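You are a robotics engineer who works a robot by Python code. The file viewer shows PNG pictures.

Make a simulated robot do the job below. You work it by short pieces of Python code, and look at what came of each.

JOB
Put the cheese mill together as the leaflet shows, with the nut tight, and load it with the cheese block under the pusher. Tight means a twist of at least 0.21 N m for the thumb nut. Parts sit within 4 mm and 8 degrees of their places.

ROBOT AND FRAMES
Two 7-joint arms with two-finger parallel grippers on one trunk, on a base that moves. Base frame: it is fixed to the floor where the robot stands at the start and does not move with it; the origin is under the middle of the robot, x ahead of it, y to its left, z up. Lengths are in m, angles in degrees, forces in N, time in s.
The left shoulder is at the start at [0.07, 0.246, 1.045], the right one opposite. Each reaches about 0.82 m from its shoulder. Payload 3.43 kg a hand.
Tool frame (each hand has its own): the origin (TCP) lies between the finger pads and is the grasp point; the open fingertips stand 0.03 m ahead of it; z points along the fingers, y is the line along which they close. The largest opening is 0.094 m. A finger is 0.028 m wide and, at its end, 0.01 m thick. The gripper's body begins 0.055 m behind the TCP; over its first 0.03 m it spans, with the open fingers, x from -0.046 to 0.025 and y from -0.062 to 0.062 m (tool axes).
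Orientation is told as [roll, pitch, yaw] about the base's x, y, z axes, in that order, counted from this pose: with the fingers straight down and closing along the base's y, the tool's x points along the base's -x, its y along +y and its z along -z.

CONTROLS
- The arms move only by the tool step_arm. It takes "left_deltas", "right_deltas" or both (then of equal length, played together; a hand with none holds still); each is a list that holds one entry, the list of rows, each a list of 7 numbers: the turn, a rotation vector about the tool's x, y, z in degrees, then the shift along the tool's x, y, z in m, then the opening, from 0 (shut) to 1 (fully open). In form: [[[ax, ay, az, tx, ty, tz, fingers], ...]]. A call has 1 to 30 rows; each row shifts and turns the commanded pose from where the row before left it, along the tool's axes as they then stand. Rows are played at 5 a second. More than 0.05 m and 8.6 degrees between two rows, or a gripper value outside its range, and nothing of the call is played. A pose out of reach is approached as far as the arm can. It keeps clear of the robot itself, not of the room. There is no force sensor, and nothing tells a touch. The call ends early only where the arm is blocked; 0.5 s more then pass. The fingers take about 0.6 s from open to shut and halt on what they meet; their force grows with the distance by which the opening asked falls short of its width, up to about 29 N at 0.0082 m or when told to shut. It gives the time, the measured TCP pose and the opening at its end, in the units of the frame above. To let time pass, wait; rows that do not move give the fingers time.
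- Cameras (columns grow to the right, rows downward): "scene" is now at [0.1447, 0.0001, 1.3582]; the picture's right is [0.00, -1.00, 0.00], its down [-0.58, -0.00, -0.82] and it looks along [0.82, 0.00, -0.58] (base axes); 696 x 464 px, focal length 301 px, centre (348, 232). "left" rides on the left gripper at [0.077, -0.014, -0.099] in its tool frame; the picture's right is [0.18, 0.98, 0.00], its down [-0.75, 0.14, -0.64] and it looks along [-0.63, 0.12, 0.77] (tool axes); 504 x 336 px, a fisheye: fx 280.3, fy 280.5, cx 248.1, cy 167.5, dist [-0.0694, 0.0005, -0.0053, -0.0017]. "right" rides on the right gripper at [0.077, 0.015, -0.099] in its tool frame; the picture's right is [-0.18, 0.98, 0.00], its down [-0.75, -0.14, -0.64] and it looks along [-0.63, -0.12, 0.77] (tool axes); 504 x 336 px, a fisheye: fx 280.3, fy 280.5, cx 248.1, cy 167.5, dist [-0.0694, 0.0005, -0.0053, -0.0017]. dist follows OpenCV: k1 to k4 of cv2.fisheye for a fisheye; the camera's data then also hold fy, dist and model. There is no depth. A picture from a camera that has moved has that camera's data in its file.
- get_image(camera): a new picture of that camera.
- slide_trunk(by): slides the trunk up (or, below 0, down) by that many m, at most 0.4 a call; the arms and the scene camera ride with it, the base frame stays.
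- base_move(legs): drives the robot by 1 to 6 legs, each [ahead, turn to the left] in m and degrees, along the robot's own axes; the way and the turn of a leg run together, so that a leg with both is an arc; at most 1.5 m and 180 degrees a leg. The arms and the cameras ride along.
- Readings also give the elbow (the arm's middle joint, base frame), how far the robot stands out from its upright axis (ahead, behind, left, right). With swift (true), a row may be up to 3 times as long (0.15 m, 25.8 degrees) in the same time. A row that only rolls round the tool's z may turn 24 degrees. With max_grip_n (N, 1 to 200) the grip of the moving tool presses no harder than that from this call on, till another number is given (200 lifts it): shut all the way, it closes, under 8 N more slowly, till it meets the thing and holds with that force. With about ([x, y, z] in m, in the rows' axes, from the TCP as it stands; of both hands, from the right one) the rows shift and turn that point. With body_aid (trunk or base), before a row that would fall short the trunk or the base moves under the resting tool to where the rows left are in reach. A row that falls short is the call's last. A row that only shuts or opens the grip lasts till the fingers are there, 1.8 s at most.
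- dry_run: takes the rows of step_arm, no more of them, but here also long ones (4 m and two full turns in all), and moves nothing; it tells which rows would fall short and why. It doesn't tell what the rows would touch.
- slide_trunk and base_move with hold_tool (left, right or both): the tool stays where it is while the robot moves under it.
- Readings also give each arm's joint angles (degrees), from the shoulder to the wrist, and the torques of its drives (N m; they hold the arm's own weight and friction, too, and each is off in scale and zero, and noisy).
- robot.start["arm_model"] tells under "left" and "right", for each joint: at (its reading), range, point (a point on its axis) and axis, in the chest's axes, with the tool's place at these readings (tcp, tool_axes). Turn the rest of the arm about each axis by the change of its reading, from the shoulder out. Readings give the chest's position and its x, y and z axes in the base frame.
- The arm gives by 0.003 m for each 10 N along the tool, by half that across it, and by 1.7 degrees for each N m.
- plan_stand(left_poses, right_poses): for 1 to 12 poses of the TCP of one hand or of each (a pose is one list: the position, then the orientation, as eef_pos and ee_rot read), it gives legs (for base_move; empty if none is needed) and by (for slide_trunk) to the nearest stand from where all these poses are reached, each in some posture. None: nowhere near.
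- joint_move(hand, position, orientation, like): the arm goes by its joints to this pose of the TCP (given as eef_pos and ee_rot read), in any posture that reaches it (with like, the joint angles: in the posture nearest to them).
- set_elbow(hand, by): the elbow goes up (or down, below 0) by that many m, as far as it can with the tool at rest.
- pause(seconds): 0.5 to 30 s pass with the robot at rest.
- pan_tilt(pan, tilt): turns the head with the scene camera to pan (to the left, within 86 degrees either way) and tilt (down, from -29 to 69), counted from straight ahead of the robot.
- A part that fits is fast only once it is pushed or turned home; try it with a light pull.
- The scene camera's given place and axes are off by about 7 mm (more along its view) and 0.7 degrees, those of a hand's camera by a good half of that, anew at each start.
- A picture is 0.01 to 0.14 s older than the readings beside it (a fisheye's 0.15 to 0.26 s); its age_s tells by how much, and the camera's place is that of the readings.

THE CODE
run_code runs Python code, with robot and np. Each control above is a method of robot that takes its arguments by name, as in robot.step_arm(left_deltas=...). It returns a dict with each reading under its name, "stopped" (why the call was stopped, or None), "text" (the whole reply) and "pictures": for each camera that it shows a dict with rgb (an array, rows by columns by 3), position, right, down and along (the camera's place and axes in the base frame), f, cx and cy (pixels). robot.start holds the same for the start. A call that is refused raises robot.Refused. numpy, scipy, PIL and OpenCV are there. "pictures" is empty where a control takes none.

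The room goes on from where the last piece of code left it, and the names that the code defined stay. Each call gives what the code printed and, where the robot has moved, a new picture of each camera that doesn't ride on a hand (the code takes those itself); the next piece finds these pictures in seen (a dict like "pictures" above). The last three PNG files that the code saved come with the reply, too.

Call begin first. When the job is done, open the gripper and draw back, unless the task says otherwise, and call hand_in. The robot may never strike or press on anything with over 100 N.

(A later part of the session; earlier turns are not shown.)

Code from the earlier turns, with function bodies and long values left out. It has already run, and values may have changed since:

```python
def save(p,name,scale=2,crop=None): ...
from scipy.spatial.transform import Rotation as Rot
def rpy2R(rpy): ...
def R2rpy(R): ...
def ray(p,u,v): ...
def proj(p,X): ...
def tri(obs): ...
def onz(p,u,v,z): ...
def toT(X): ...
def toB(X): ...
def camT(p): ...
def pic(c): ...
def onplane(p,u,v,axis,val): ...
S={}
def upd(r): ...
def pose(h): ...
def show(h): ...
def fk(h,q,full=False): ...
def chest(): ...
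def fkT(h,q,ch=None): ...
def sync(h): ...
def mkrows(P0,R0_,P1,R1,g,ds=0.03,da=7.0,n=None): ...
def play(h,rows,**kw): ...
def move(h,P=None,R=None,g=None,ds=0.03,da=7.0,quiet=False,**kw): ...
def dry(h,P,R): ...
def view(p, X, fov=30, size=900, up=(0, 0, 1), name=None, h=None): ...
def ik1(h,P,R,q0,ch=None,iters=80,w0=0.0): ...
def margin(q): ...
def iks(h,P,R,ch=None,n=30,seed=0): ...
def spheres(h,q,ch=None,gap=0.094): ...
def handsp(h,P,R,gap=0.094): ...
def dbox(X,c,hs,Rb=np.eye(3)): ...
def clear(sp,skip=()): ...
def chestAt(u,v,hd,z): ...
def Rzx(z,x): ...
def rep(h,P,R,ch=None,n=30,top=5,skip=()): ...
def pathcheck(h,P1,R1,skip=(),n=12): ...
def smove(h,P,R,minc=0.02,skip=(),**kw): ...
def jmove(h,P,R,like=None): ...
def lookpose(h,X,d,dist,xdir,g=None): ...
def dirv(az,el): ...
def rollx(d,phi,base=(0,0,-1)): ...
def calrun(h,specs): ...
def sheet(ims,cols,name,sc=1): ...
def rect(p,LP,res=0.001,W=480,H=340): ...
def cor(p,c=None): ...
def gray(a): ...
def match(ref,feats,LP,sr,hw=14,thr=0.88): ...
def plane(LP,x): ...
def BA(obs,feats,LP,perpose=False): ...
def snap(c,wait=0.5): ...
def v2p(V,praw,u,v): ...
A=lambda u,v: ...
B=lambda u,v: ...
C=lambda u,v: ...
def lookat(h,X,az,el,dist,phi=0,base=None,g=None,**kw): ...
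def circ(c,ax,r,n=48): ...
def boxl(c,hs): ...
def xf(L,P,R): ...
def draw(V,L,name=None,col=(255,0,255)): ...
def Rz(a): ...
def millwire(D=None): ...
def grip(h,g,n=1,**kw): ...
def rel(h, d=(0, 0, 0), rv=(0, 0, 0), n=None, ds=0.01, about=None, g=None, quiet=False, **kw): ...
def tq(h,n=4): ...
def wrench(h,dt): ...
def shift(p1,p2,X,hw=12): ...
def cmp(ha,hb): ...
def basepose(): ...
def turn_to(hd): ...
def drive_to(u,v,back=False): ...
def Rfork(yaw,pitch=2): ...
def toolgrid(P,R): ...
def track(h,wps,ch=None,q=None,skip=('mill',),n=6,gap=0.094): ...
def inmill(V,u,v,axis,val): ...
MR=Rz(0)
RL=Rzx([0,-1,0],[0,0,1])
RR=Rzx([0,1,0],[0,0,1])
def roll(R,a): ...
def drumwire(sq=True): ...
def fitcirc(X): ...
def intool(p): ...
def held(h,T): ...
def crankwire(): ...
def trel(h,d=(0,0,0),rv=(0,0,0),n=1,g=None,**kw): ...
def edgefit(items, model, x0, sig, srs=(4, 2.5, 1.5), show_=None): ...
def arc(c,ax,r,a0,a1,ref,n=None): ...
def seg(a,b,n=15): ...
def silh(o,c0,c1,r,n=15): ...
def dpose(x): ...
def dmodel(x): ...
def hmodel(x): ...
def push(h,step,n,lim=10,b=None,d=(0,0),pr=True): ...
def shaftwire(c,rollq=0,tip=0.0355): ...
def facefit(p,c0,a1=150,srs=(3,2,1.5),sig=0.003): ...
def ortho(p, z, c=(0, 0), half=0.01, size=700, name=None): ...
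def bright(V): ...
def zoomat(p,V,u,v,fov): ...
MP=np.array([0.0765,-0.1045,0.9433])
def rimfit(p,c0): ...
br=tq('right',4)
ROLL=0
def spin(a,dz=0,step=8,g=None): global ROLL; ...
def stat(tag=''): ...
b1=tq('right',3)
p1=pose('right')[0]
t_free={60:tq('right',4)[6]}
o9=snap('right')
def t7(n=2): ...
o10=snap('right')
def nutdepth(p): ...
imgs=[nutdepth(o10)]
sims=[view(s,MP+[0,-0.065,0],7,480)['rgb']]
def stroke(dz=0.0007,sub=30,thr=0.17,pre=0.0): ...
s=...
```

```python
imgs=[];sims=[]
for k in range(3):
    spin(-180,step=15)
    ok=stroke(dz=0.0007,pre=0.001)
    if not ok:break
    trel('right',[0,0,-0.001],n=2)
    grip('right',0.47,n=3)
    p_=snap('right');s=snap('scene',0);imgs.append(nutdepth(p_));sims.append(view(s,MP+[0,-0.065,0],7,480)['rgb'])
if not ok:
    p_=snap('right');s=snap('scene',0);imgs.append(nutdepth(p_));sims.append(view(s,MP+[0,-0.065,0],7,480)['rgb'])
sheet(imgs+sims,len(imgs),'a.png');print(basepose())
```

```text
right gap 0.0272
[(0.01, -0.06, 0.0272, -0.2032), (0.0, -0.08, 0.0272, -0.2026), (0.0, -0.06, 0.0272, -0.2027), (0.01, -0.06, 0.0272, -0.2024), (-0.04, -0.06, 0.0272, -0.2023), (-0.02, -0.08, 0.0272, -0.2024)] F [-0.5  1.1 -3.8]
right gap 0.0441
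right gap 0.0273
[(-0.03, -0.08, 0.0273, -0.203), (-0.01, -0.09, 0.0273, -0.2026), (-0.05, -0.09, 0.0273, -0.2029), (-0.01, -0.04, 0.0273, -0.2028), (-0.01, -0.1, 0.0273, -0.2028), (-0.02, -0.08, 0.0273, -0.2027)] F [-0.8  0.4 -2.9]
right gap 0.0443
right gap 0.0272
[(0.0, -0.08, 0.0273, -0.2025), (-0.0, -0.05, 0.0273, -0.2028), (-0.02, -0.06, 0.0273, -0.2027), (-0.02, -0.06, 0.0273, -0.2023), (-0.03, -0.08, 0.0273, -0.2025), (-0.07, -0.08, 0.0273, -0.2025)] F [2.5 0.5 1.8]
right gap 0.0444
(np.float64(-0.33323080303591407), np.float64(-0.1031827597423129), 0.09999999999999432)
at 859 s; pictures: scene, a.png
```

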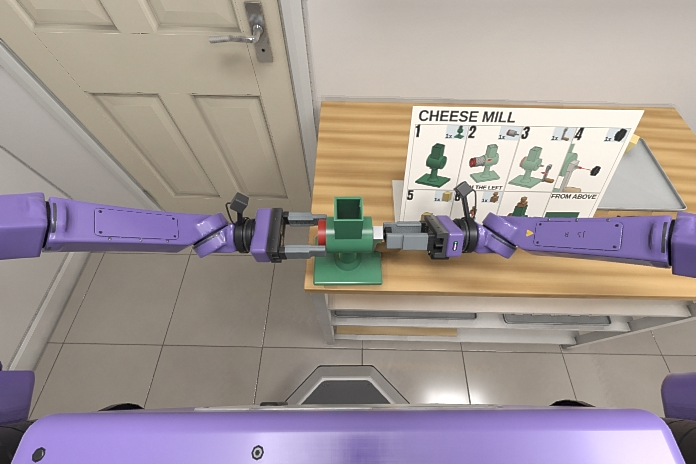

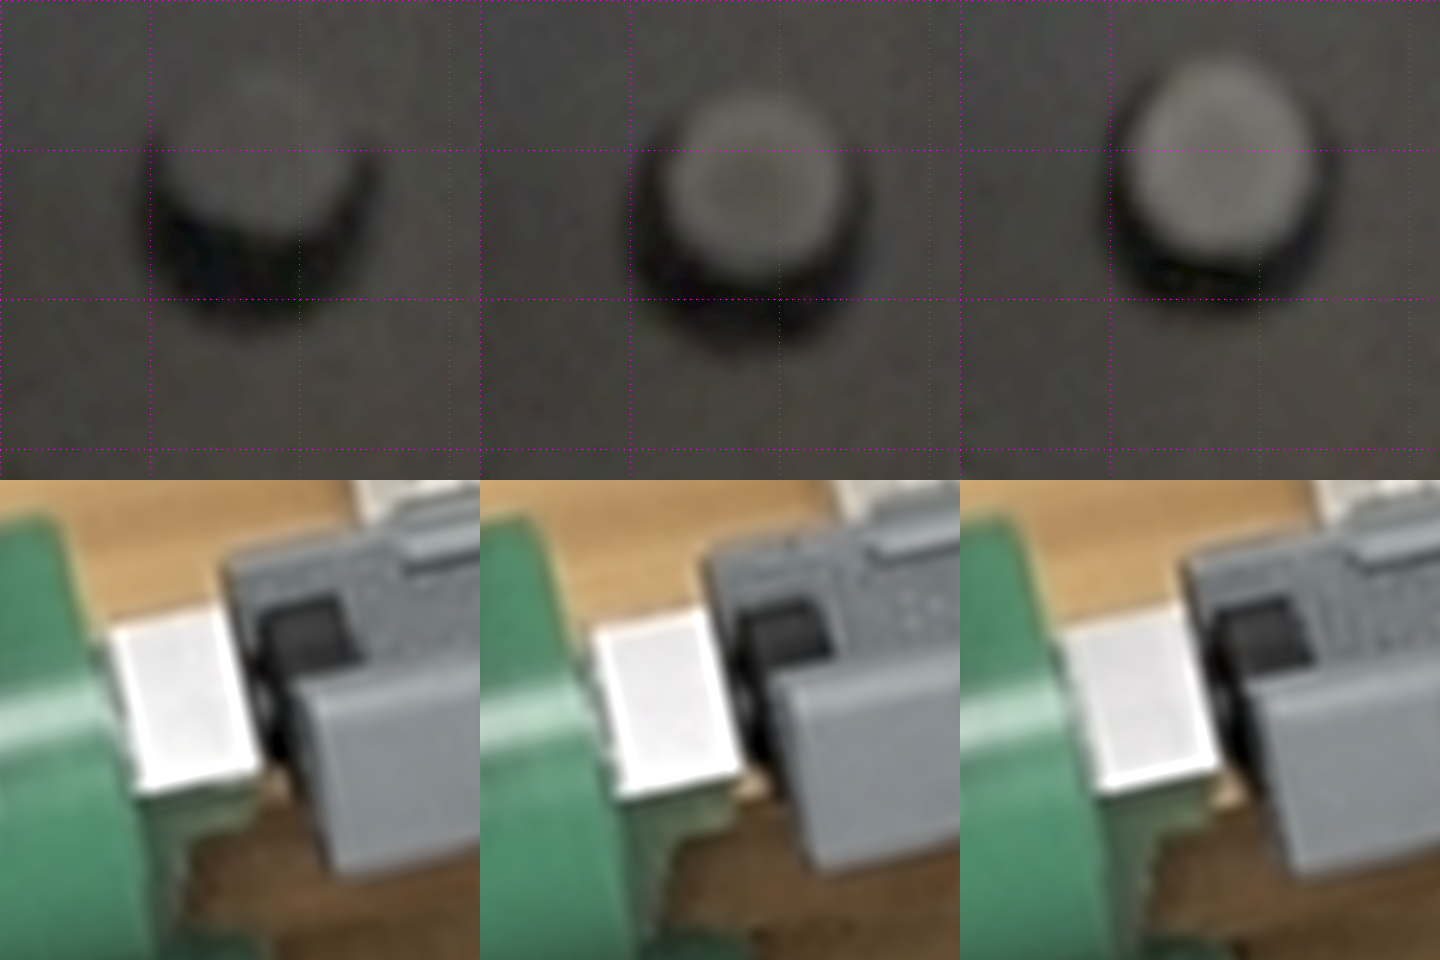

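```python
imgs=[];sims=[]
trel('right',[0,0,0.0015],n=2)
for k in range(3):
    spin(-180,step=15)
    ok=stroke(dz=0.0007,pre=0.0,sub=15,thr=0.13)
    if not ok:break
    grip('right',0.47,n=3)
    p_=snap('right');s=snap('scene',0);imgs.append(nutdepth(p_));sims.append(view(s,MP+[0,-0.065,0],7,480)['rgb'])
if not ok:
    p_=snap('right');s=snap('scene',0);imgs.append(nutdepth(p_));sims.append(view(s,MP+[0,-0.065,0],7,480)['rgb']);print(t7(4))
sheet(imgs+sims,len(imgs),'a.png')
```

```text
right gap 0.0272
[(-0.01, -0.1, 0.0272, -0.2009), (-0.02, -0.07, 0.0272, -0.2009), (-0.01, -0.07, 0.0272, -0.2008), (0.0, -0.07, 0.0272, -0.2008), (0.0, -0.08, 0.0272, -0.2008), (0.01, -0.1, 0.0272, -0.2008), (-0.04, -0.08, 0.0272, -0.2007), (-0.02, -0.08, 0.0272, -0.2007), (-0.04, -0.07, 0.0272, -0.2006), (-0.03, -0.09, 0.0272, -0.2008), (-0.02, -0.11, 0.0272, -0.2008), (0.01, -0.14, 0.0272, -0.201)] F [ 3.3 -1.4 -2.4]
right gap 0.0442
right gap 0.0271
[(0.05, -0.15, 0.0271, -0.2011), (0.14, -0.12, 0.0271, -0.2011)] STOP at -112.19999999999999
(np.float64(0.08499999999999999), np.float64(-0.1325))
at 902 s; pictures: scene, a.png
```

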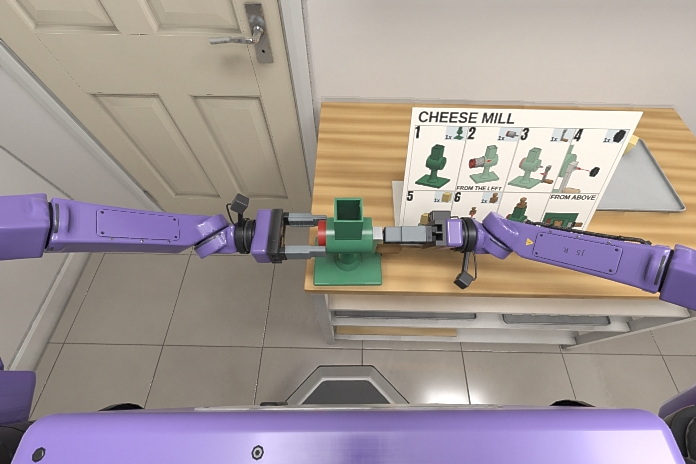

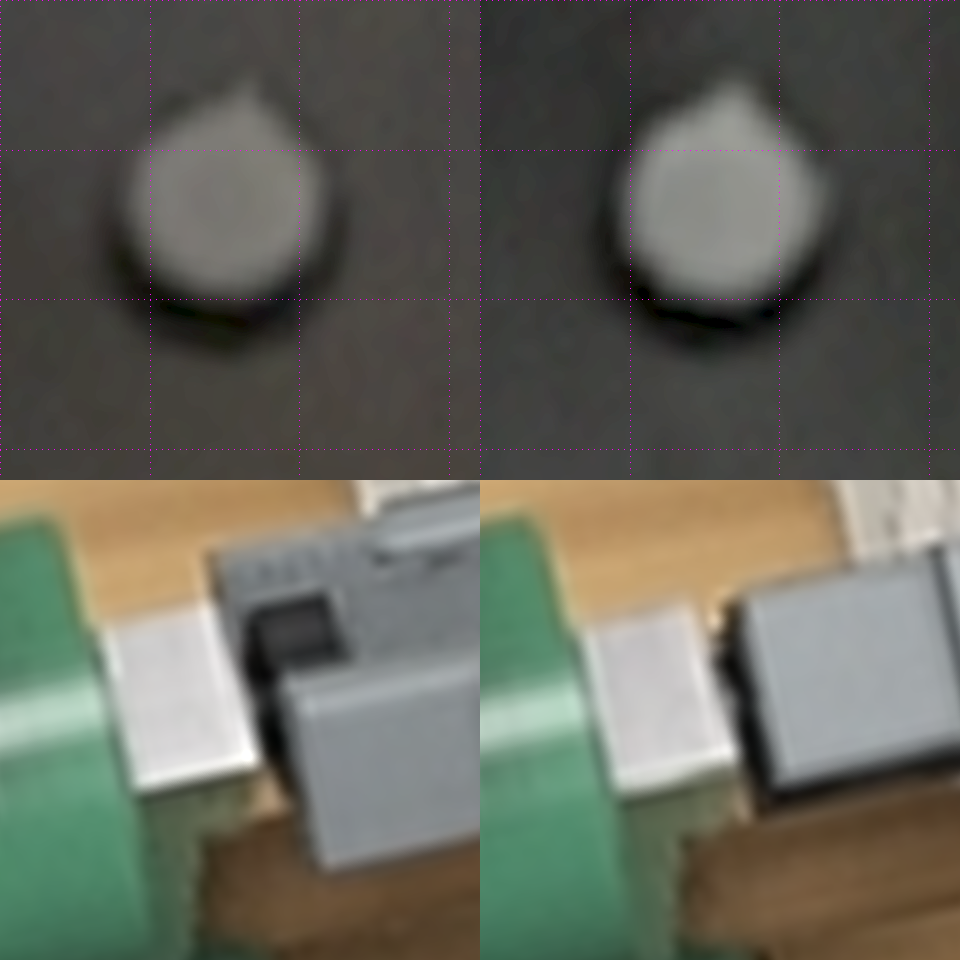

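```python
grip('right',0.0,max_grip_n=200)
def crankang():
    return snap('scene',0)
s_a=snap('scene',0);l_a=snap('left',0)
for i in range(22):
    spin(6,0.00002);a,b_=t7(3)
    rr_=Rot.from_matrix(RR.T@pose('right')[1]).as_rotvec(degrees=True)[2];rl=Rot.from_matrix(RL.T@pose('left')[1]).as_rotvec(degrees=True)[2]
    print(round(ROLL,1),round(a,3),round(b_,3),'lag',round(ROLL-rr_,1),'L',round(rl,1),S['right_finger_gap'])
    if a+0.025>0.35 or S['right_finger_gap']>0.0283:break
print(t7(6))
s_b=snap('scene',0);r_b=snap('right',0)
sheet([view(p_,MP+[0,-0.04,0],16,700)['rgb'] for p_ in(s_a,s_b)],2,'a.png')
```

```text
right gap 0.027
-106.2 0.113 -0.163 lag -0.1 L -0.1 0.027
-100.2 0.13 -0.13 lag 0.2 L -0.2 0.027
-94.2 0.103 -0.19 lag 0.0 L -0.1 0.027
-88.2 0.107 -0.17 lag 0.1 L -0.2 0.027
-82.2 0.147 -0.21 lag 0.4 L -0.2 0.027
-76.2 0.097 -0.227 lag 0.2 L -0.3 0.027
-70.2 0.157 -0.273 lag 0.3 L -0.2 0.027
-64.2 0.187 -0.213 lag 0.1 L -0.2 0.027
-58.2 0.237 -0.253 lag 0.1 L -0.3 0.027
-52.2 0.207 -0.273 lag 0.2 L -0.3 0.027
-46.2 0.16 -0.26 lag 0.2 L -0.3 0.027
-40.2 0.217 -0.25 lag 0.2 L -0.3 0.027
-34.2 0.24 -0.287 lag 0.4 L -0.3 0.027
-28.2 0.203 -0.343 lag 0.3 L -0.4 0.0273
-22.2 0.277 -0.333 lag 0.4 L -0.4 0.0273
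-16.2 0.293 -0.393 lag 0.4 L -0.4 0.0273
-10.2 0.297 -0.417 lag 0.5 L -0.6 0.0273
-4.2 0.353 -0.427 lag 0.4 L -0.5 0.0273
(np.float64(0.22999999999999998), np.float64(-0.32))
at 946 s; pictures: scene, a.png
```

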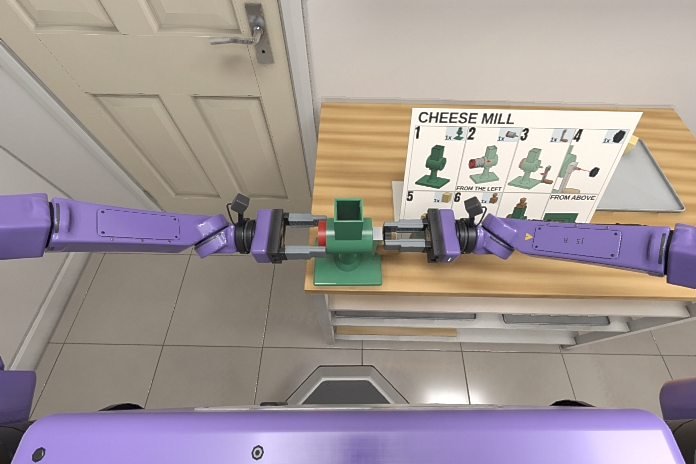

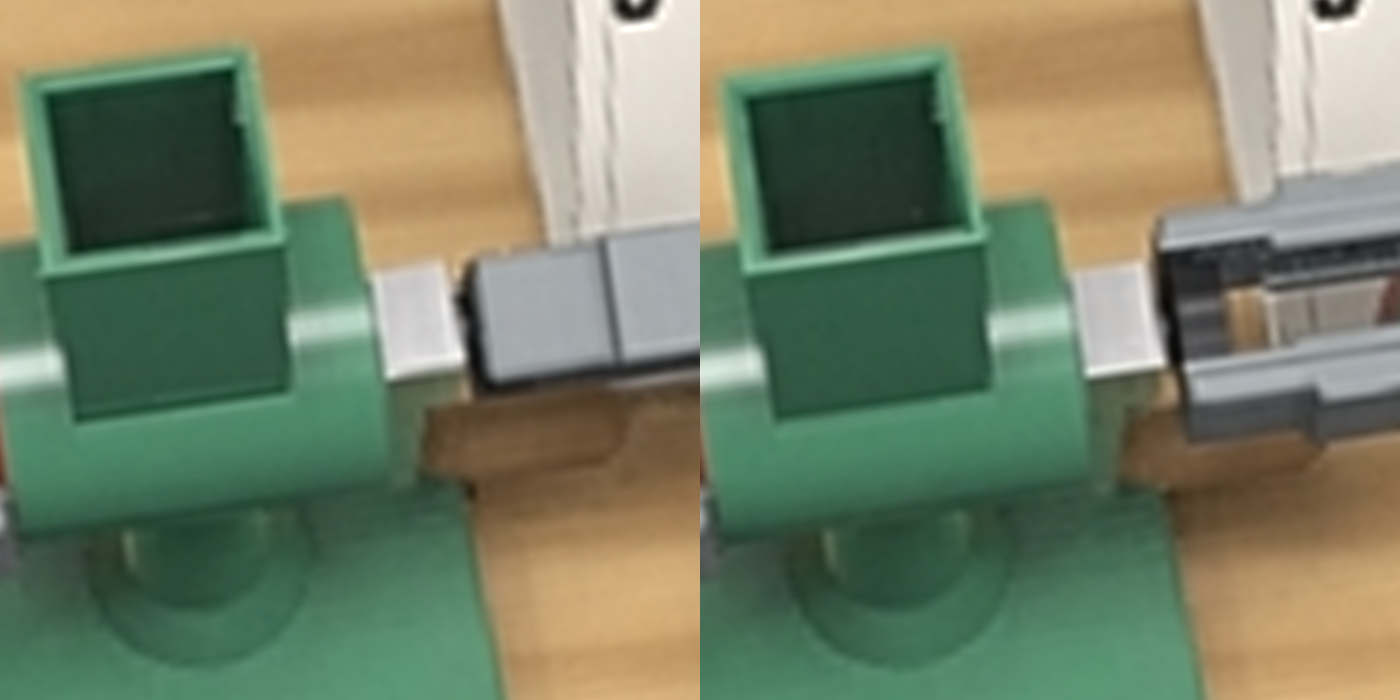

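```python
grip('right',0.5,n=3)
print(t7(3))
trel('right',[0,0,-0.045],n=6);spin(-ROLL)
u1=snap('right');s=snap('scene',0)
x,L=facefit(u1,[0.0004,-0.0004,0.1],a1=120)
def crankat(c,a): return xf(crankwire(),np.array(c)+[-0.0005,0,-0.0195],Rz(a)@np.diag([-1.,1,-1]))
sheet([draw(view(intool(u1),[-0.02,0,0.07],42,800,up=(1,0,0)),L+crankat(x,-5))['rgb'],view(s,MP+[0,-0.02,0],20,800)['rgb']],2,'a.png')
```

```text
right gap 0.0467
(np.float64(-0.06), np.float64(-0.04666666666666667))
n 32 mad px 0.07 x [-0.0006 -0.0001  0.1022]
at 952 s; pictures: scene, a.png
```

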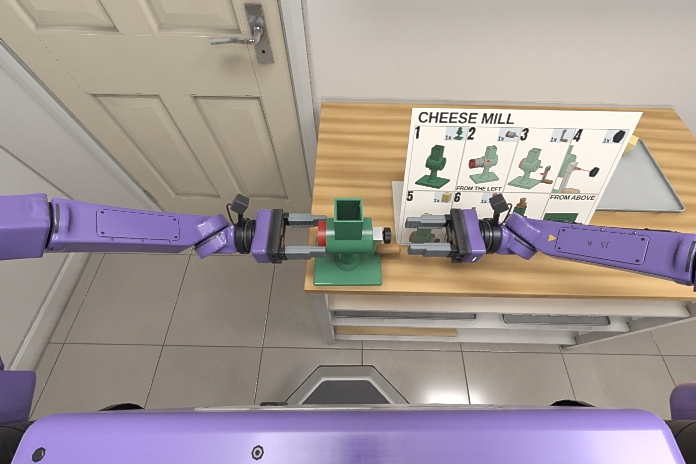

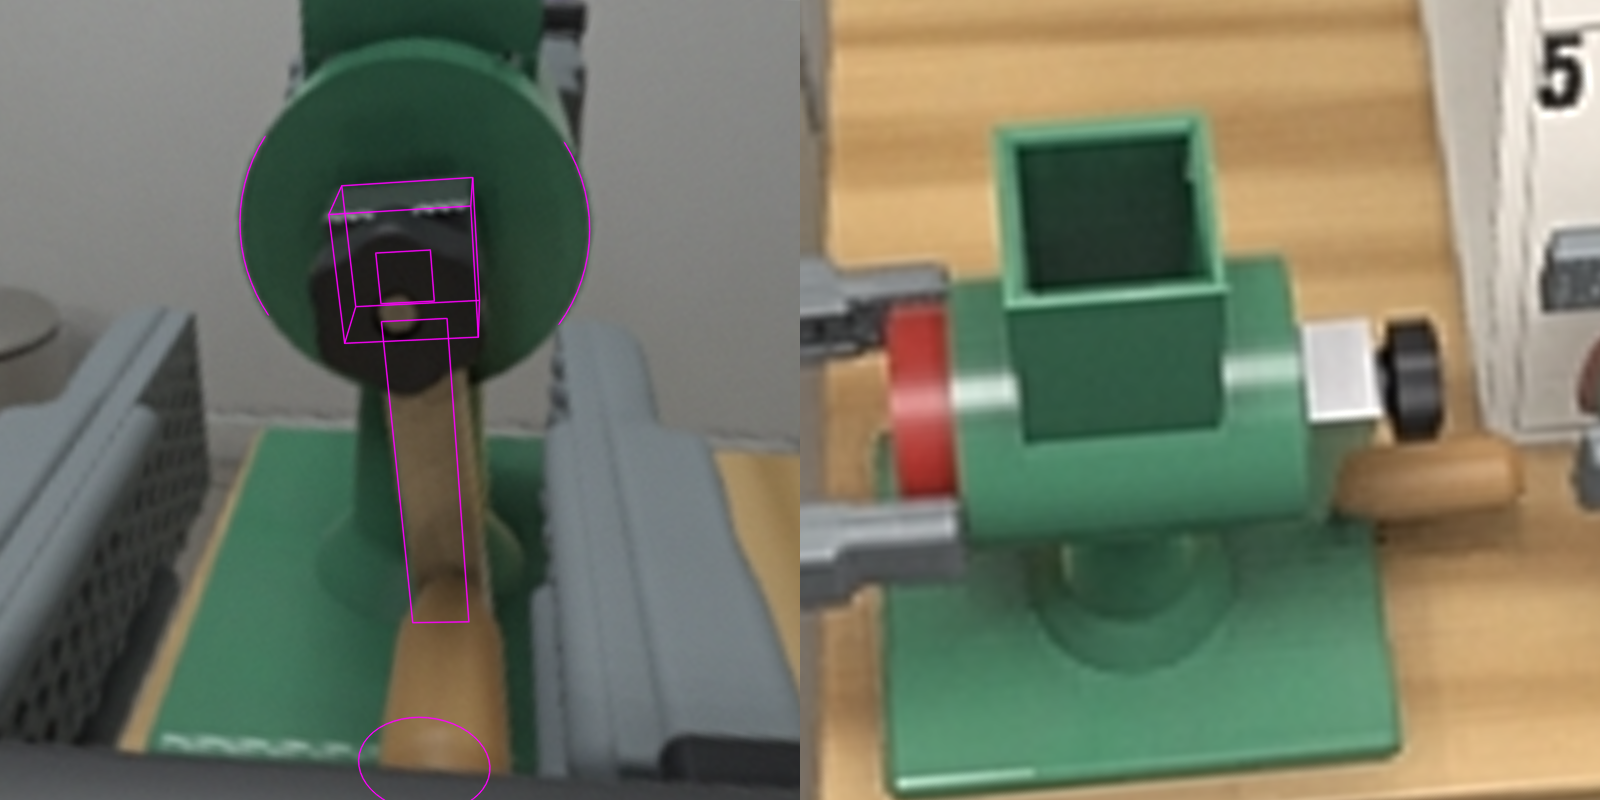

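```python
trel('left',[0,0,0.0],rv=[0,0,-7],n=3)
grip('left',0.8,n=3)
trel('left',[0,0,-0.06],rv=[0,0,7],n=6)
u2=snap('right',1.0);s=snap('scene',0)
x,L=facefit(u2,[-0.0006,-0.0001,0.102],a1=120)
sheet([draw(view(intool(u2),[-0.02,0,0.07],42,800,up=(1,0,0)),L+crankat(x,0))['rgb'],view(s,MP+[0,-0.02,0],20,800)['rgb']],2,'a.png')
trel('right',[0.01,-0.012,-0.04],n=4)
smove('left',[0.06,0.09,1.14],RL)
smove('right',[0.06,-0.27,1.14],RR,minc=0.01)
```

```text
left gap 0.0746
n 32 mad px 0.08 x [-0.0004 -0.0001  0.1021]
path {'leaf': 0.215, 'table': 0.129, 'wall': 0.49, 'shelf': 0.333, 'mill': 0.06, 'door': 0.441, 'strut': 0.316, 'crank': 0.151} margin 9 [161.  87.   8. 122.  22. -68.  95.]
left at [0.0598 0.0896 1.1393] err [-0.0002 -0.0004 -0.0007] [-0.  -0.1  0. ] gap 0.0746 q [157.1, 87.4, 12.3, 122.1, 21.5, -67.6, 96.2]
path {'leaf': 0.037, 'table': 0.092, 'wall': 0.501, 'shelf': 0.29, 'mill': 0.098, 'door': 0.602, 'strut': 0.096, 'crank': 0.03} margin 20 [116.  87.  53. 124.  19. -63.  96.]
right at [ 0.0608 -0.2687  1.14  ] err [0.0008 0.0013 0.    ] [ 0.2 -0.   0.2] gap 0.0467 q [118.2, 87.2, 51.5, 124.0, 19.4, -63.1, 95.3]
at 963 s; pictures: scene, a.png
```

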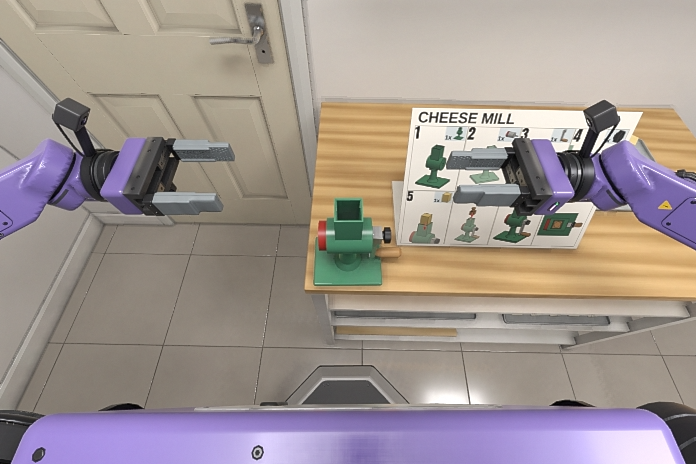

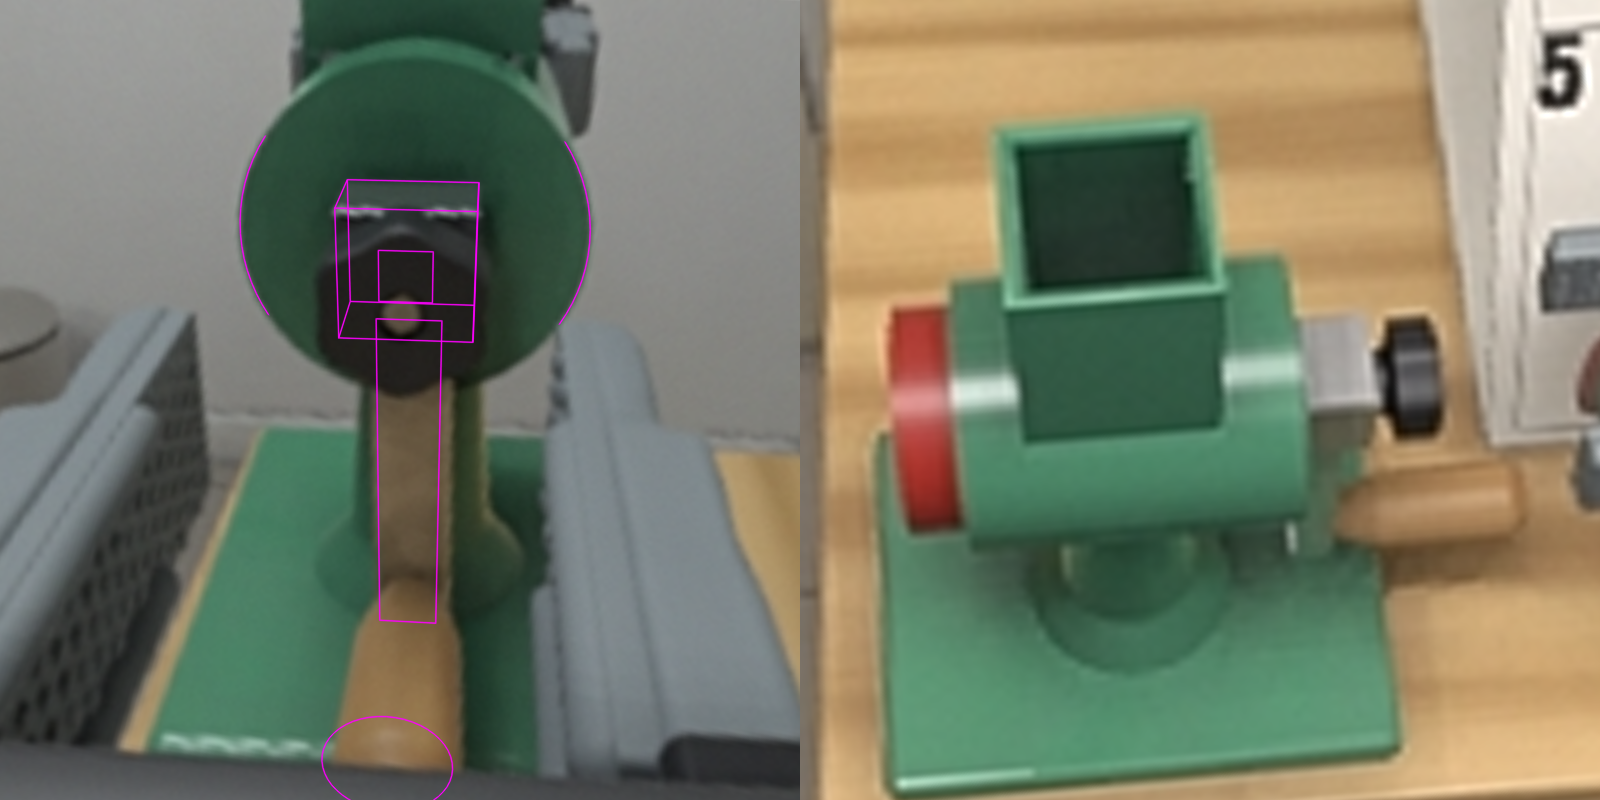

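```python
upd(robot.base_move(legs=[[-0.35,0]]))
drive_to(-0.68,-0.773);drive_to(-0.305,-0.62);print(basepose(),chest()[0])
upd(robot.pan_tilt(pan=-35,tilt=45))
c,Cc=chest();show('right');show('left')
CHP=np.array([0.4206,-0.8743,0.8677]);cha=-39.0
for a_ in(-39,51): rep('right',CHP+[0,0,0.02],rpy2R([0,0,a_]),top=3);print()
s=snap('scene',0)
def cheesewire(): return boxl([0,0,-0.0228],[0.0175,0.0175,0.0228])
draw(view(s,[0.42,-0.8,0.85],24,1000,h=600),xf(cheesewire(),CHP,Rz(cha)),'s.png');
```

```text
base [ -0.681  -0.773 -89.6  ]
base [-0.313 -0.614 23.5  ]
(np.float64(-0.3129398728812425), np.float64(-0.6140234571749452), 23.5) [-0.3148 -0.6157  1.1946]
right P [ 0.1147 -0.6165  1.1396] rpy [162.6  89.6  96. ] gap 0.0467 q [118.2, 87.2, 51.4, 124.0, 19.5, -63.2, 95.2] elb [ 0.0008 -1.0588  1.196 ]
left P [-0.0274 -0.2844  1.1386] rpy [ 141.8   89.8 -105.2] gap 0.0746 q [157.3, 87.7, 12.1, 122.2, 21.3, -67.7, 96.6] elb [-0.4322 -0.0825  1.2013]
[ 98.  52.  49.  52. -41. -78.  77.] m 50 ('table', 0.039) elb [ 0.11 -0.93  1.2 ]
[ 96.  53.  53.  52. -43. -80.  78.] m 50 ('table', 0.039) elb [ 0.11 -0.94  1.2 ]
[109.  29.  -8.  52.  16. -64.  51.] m 50 ('table', 0.039) elb [ 0.13 -0.85  1.25]

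[ 88.  56.  69.  52. -52. -85.  -8.] m 50 ('table', 0.039) elb [ 0.11 -0.94  1.18]
[109.  27. -12.  52.  21. -64. -42.] m 50 ('table', 0.039) elb [ 0.13 -0.84  1.25]
[106.  19. -27.  52.  44. -66. -50.] m 42 ('table', 0.039) elb [ 0.14 -0.8   1.24]
at 982 s; pictures: scene, s.png
```

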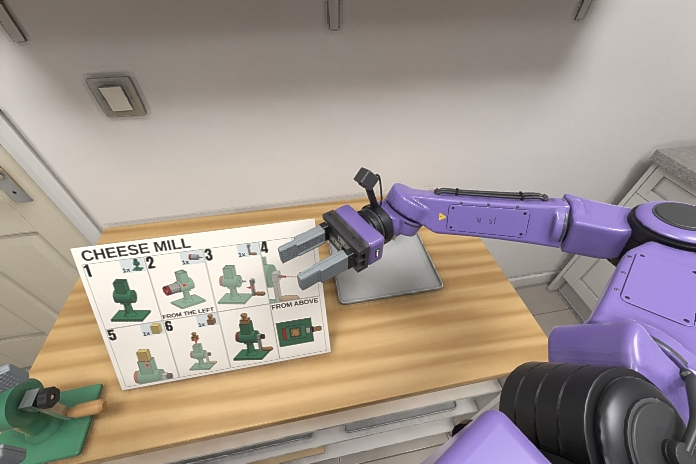

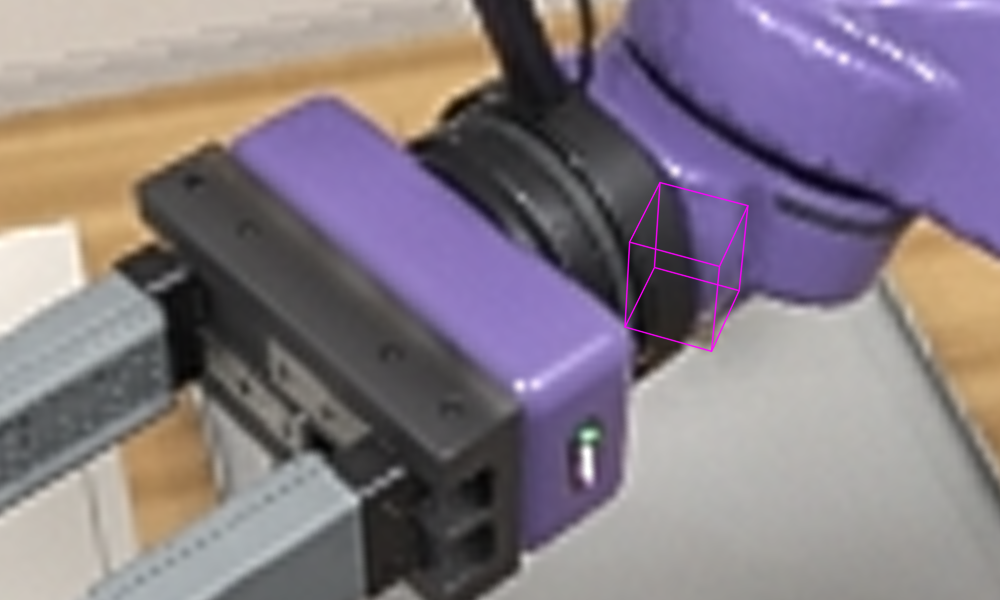

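```python
smove('right',[0.20,-0.80,1.11],Cc@Rzx([0.2,0.8,-0.4],[-0.6,0.3,0.6]),g=0.7)
smove('right',[0.32,-0.85,1.03],rpy2R([0,-15,25]))
Rch=rpy2R([0,0,cha])
smove('right',CHP+[0,0,0.07],Rch)
v1=snap('right')
sheet([draw(view(v1,CHP-[0,0,0.015],40,700),xf(cheesewire(),CHP,Rz(cha)))['rgb'],ortho(v1,0.07,half=0.025)],2,'a.png')
```

```text
path {'leaf': 0.059, 'table': 0.25, 'wall': 0.342, 'shelf': 0.153, 'mill': 0.451, 'door': 0.831, 'strut': 0.133, 'crank': 0.407} margin 21 [125. 108.  62. 110.  -8. -94.  87.]
right at [ 0.2    -0.7992  1.1098] err [ 0.      0.0008 -0.0002] [-0.  -0.1  0.2] gap 0.066 q [124.8, 108.0, 62.3, 109.5, -8.4, -93.9, 86.5]
path {'leaf': 0.118, 'table': 0.18, 'wall': 0.264, 'shelf': 0.089, 'mill': 0.619, 'door': 0.935, 'strut': 0.212, 'crank': 0.568} margin 37 [123.  88.  59. 104. -65. -92.  43.]
right at [ 0.321  -0.8508  1.0303] err [ 0.001  -0.0008  0.0003] [-0.1 -0.  -0.1] gap 0.066 q [123.7, 87.5, 58.6, 104.3, -64.6, -92.3, 42.7]
path {'leaf': 0.151, 'table': 0.089, 'wall': 0.139, 'shelf': 0.11, 'mill': 0.64, 'door': 0.918, 'strut': 0.23, 'crank': 0.602} margin 42 [103.  56.  52.  56. -43. -86.  82.]
right at [ 0.4195 -0.8742  0.9369] err [-0.0011  0.0001 -0.0008] [-0.1  0.2  0.2] gap 0.066 q [104.1, 55.2, 50.5, 56.3, -42.1, -85.8, 81.9]
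at 991 s; pictures: scene, a.png
```

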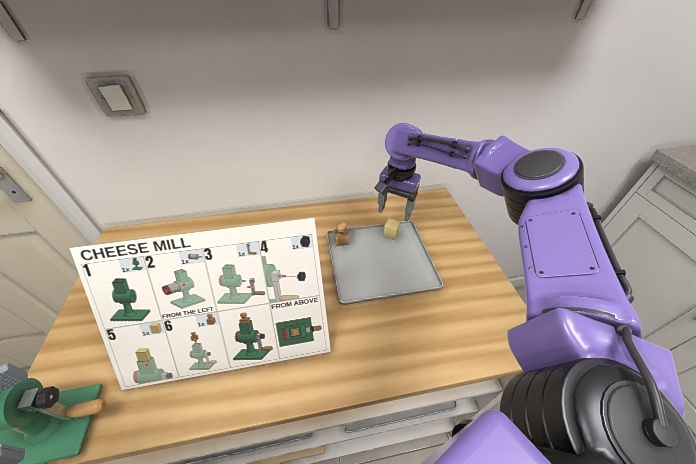

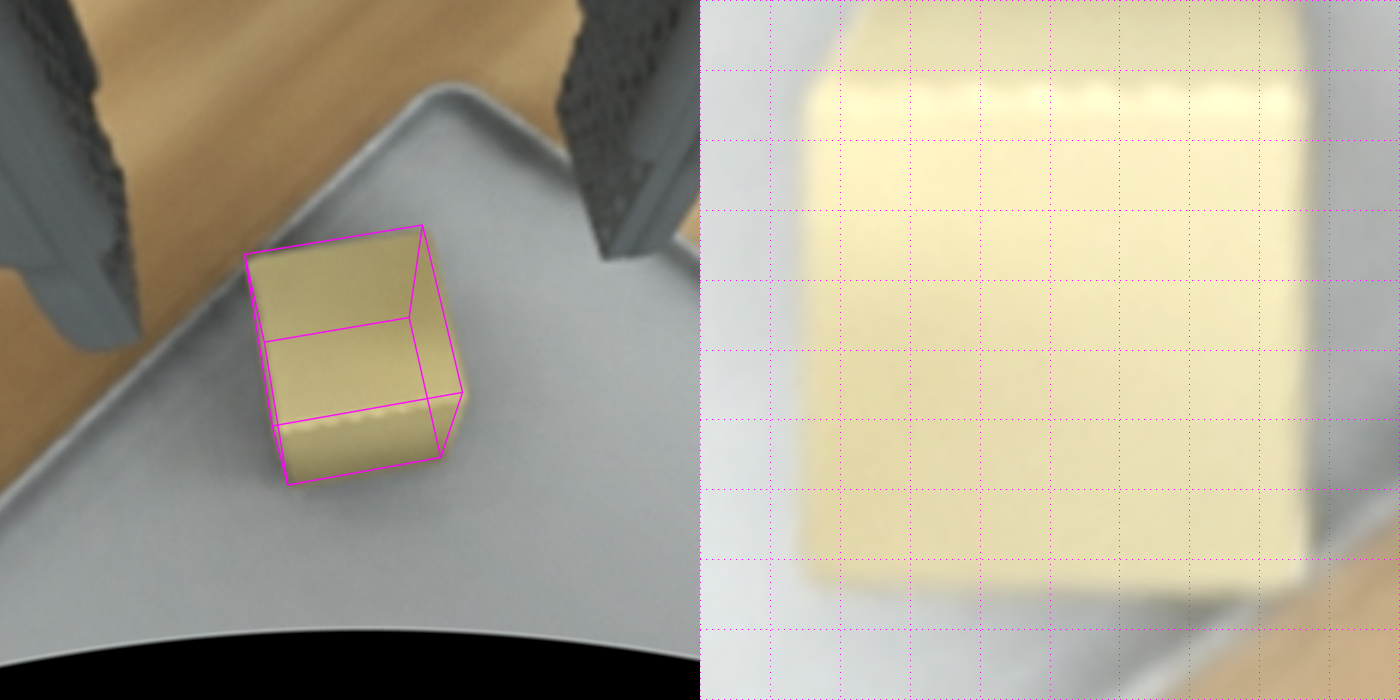

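```python
trel('right',[0.001,0.0008,0.035],rv=[0,0,0.6],n=4,g=0.6)
v2=snap('right')
T=intool(v2)
def boxfit(p,c0,hw=0.018,roll0=0,srs=(4,2,1.5),sz=0.001,edges=(0,1,2,3)):
    T=intool(p)
    def m(x):
        c=np.array(x[:3]);R=Rz(x[3]);h_=x[4];cs=[c+R@[a_*h_,b_*h_,0] for a_,b_ in[(1,-1),(1,1),(-1,1),(-1,-1)]]
        return [(0,seg(cs[k]*0.85+cs[(k+1)%4]*0.15,cs[k]*0.15+cs[(k+1)%4]*0.85)) for k in edges]
    x=edgefit([T],m,list(c0)+[roll0,hw],[0.003,0.003,sz,3,0.0005],srs=srs);return x,[l for _,l in m(x)]
x,L=boxfit(v2,[0,-0.0004,0.035])
assert abs(x[0])<0.004 and abs(x[1])<0.004
trel('right',[x[0],x[1]+0.00045,0.016],n=3)
v3=snap('right')
grip('right',0.0,max_grip_n=8)
upd(robot.pause(seconds=0.5));print(S['right_finger_gap'])
rel('right',[0,0,0.02],ds=0.007);rel('right',[-0.02,0,0.06],ds=0.02)
v4=snap('right')
CHinR=(np.array([0,-0.00045,0.019]),np.diag([-1.,1,-1]))
sheet([draw(view(intool(p_),[0,0,0.035],45,700,up=(0,0,-1)),xf(cheesewire(),*CHinR))['rgb'] for p_ in(v3,v4)],2,'a.png')
```

```text
n 54 mad px 0.12 x [-0.0004 -0.0006  0.035   0.2536  0.018 ]
right gap 0.0357
0.0356
right moved [ 0.4527  0.7778 18.5   ] mm; at [ 0.4195 -0.8721  0.9054] gap 0.0356
right moved [-21.3842  -1.5543  61.2   ] mm; at [ 0.3981 -0.8736  0.9666] gap 0.0356
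at 1000 s; pictures: scene, a.png
```

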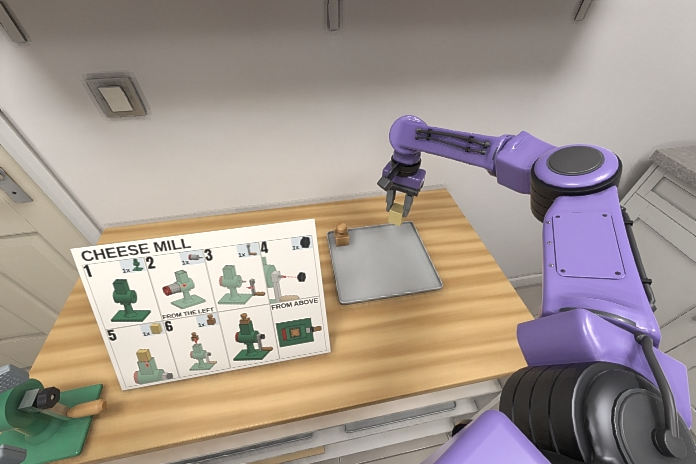

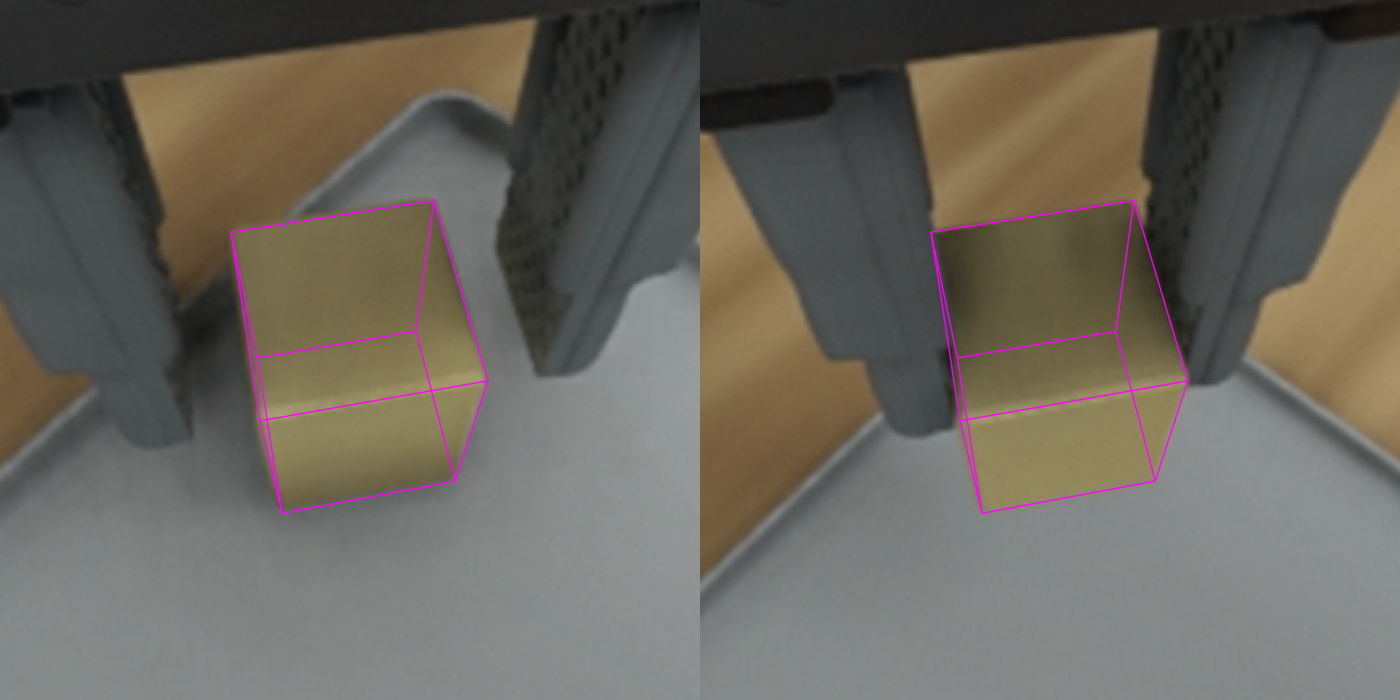

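```python
c,Cc=chest()
smove('right',[0.27,-0.85,1.10],rpy2R([0,0,0]),ds=0.02,da=5)
upd(robot.slide_trunk(by=0.05));c,Cc=chest()
smove('left',c+Cc@[0.40,0.26,-0.06],Cc@RL)
smove('right',c+Cc@[0.42,-0.18,-0.07],Cc@rpy2R([0,0,0]),ds=0.02,da=5)
upd(robot.base_move(legs=[[-0.42,0]]))
drive_to(-0.68,-0.07);turn_to(0);drive_to(-0.345,-0.07);turn_to(0)
upd(robot.pan_tilt(pan=0,tilt=60));print(basepose(),chest()[0]);show('left');show('right')
HT=MP+[0,0,0.090]
Rv0=rpy2R([0,0,0])
smove('right',HT+[-0.0,0,0.115],Rv0,ds=0.02)
w1=snap('right')
sheet([draw(view(w1,HT,40,700),xf(millwire(),MP,MR))['rgb'],draw(view(intool(w1),[0,0,0.035],45,700,up=(0,0,-1)),xf(cheesewire(),*CHinR))['rgb']],2,'a.png')
```

```text
path {'leaf': 0.145, 'table': 0.129, 'wall': 0.173, 'shelf': 0.053, 'mill': 0.642, 'door': 0.927, 'strut': 0.229, 'crank': 0.604} margin 33 [ 137.   83.   55.  104.  -39. -124.   87.]
right at [ 0.2734 -0.85    1.0996] err [ 0.0034  0.     -0.0004] [ 0.3  0.  -0. ] gap 0.0356 q [139.7, 82.5, 51.9, 103.2, -38.6, -123.4, 85.7]
path {'leaf': 0.247, 'table': 0.321, 'wall': 0.603, 'shelf': 0.371, 'mill': 0.117, 'door': 0.652, 'strut': 0.254, 'crank': 0.197} margin 13 [154. 101.  22. 114.  13. -84. 114.]
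left at [-0.0499 -0.2181  1.1854] err [-0.0005  0.0007  0.001 ] [ 0.1 -0.1 -0. ] gap 0.0746 q [153.0, 100.7, 21.7, 113.8, 13.5, -83.7, 112.7]
path {'leaf': 0.083, 'table': 0.303, 'wall': 0.31, 'shelf': 0.041, 'mill': 0.443, 'door': 0.801, 'strut': 0.148, 'crank': 0.408} margin 25 [ 132.   52.   64.  118.  -31. -104.   93.]
right at [ 0.145  -0.6163  1.1735] err [ 0.0013 -0.0016 -0.0008] [-0.1 -0.3 -0. ] gap 0.0356 q [132.6, 51.7, 63.4, 118.3, -31.6, -103.8, 92.1]
base [-0.685 -0.076 89.   ]
base [-0.344 -0.071  1.2  ]
(np.float64(-0.3458121051488707), np.float64(-0.0677442095865501), 0.0) [-0.3427 -0.0691  1.2479]
left P [0.057  0.1882 1.1839] rpy [-66.1  89.8  23.9] gap 0.0746 q [152.9, 100.6, 21.9, 113.8, 13.6, -83.6, 112.7] elb [-0.2665  0.4663  1.1983]
right P [ 0.0759 -0.2539  1.1739] rpy [-0.1  0.  -0.1] gap 0.0356 q [132.8, 51.6, 63.2, 118.1, -31.4, -103.8, 91.9] elb [-0.1168 -0.5252  1.3738]
path {'leaf': 0.17, 'table': 0.299, 'wall': 0.493, 'shelf': 0.224, 'mill': 0.08, 'door': 0.513, 'strut': 0.187, 'crank': 0.161} margin 26 [126.  25.  69. 107. -33. -92. 100.]
right at [ 0.0795 -0.1019  1.1478] err [ 0.003   0.0026 -0.0005] [-0.2  0.1 -0.1] gap 0.0356 q [125.4, 24.1, 68.7, 106.8, -32.8, -92.1, 100.5]
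at 1031 s; pictures: scene, a.png
```

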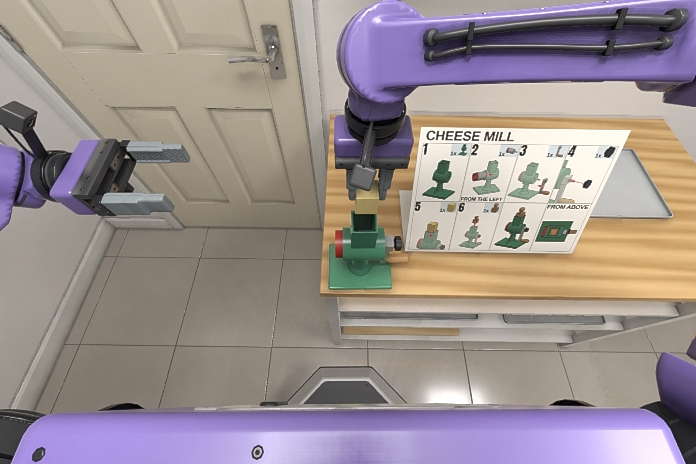

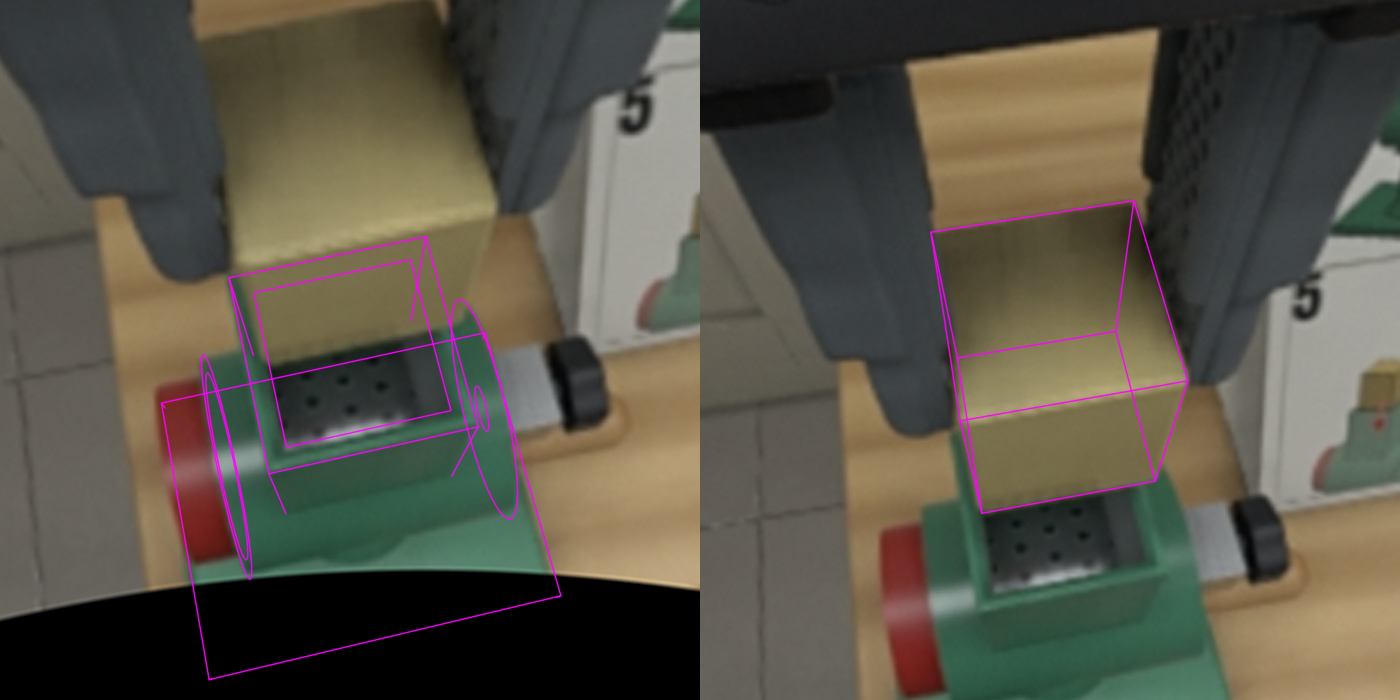

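```python
P,R=pose('right');d=R.T@(HT+[0,0,0.092]-P)
trel('right',d,n=4)
w2=snap('right')
sheet([ortho(w1,0.1145,half=0.03),ortho(w2,0.092,half=0.03)],2,'a.png')
```

```text
at 1033 s; pictures: scene, a.png
```

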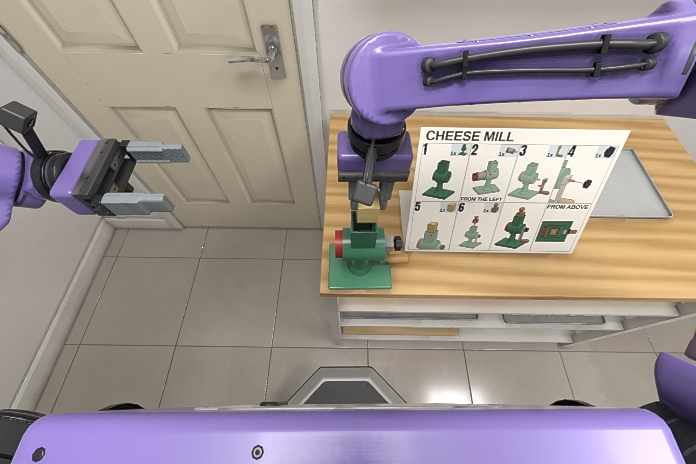

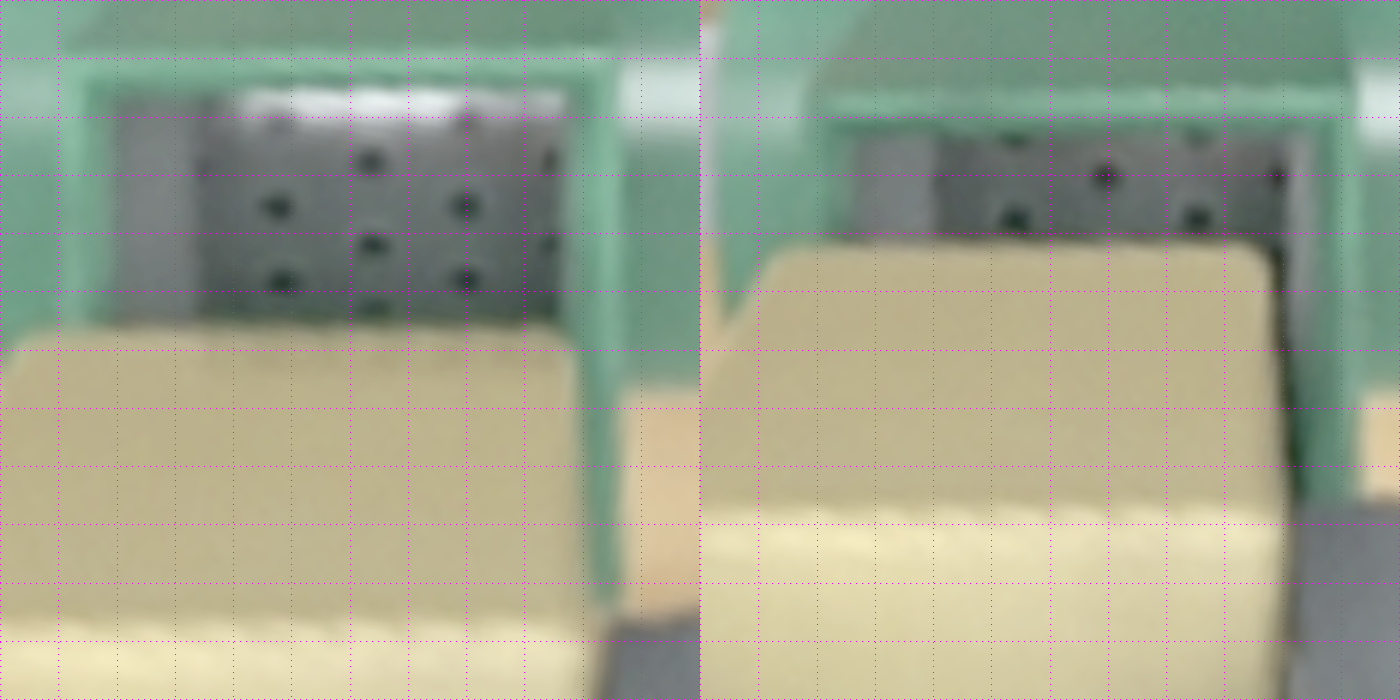

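```python
trel('right',[-0.0013,0.0031,0.018],n=4)
w3=snap('right');im1=ortho(w3,0.074,half=0.03)
br=tq('right',3)
k,ok=push('right',0.005,8,b=br,lim=4)
w4=snap('right');s=snap('scene',0)
sheet([im1,view(intool(w4),[0,0,0.035],45,700,up=(0,0,-1))['rgb']],2,'a.png')
```

```text
0 F tool [ 0.3 -0.2 -0.1] M [-0.08 -0.09  0.01] P [ 0.0767 -0.1031  1.1027]
1 F tool [ 0.3  0.2 -0. ] M [ 0.02 -0.09  0.01] P [ 0.0757 -0.1024  1.0965]
2 F tool [ 1.1 -0.9 -0.9] M [-0.14 -0.18  0.  ] P [ 0.0769 -0.103   1.0918]
3 F tool [ 1.1 -0.7 -0.5] M [-0.16 -0.25  0.03] P [ 0.0763 -0.1021  1.087 ]
4 F tool [ 1.2 -0.1 -0.2] M [-0.02 -0.26  0.01] P [ 0.077  -0.102   1.0821]
5 F tool [ 1.4 -1.1 -0.5] M [-0.21 -0.25 -0.02] P [ 0.075  -0.1027  1.0756]
6 F tool [ 2.  -1.  -0.9] M [-0.18 -0.4   0.03] P [ 0.0766 -0.1035  1.0717]
7 F tool [ 1.6  0.8 -0.6] M [ 0.09 -0.34 -0.01] P [ 0.0755 -0.1027  1.0665]
at 1046 s; pictures: scene, a.png
```

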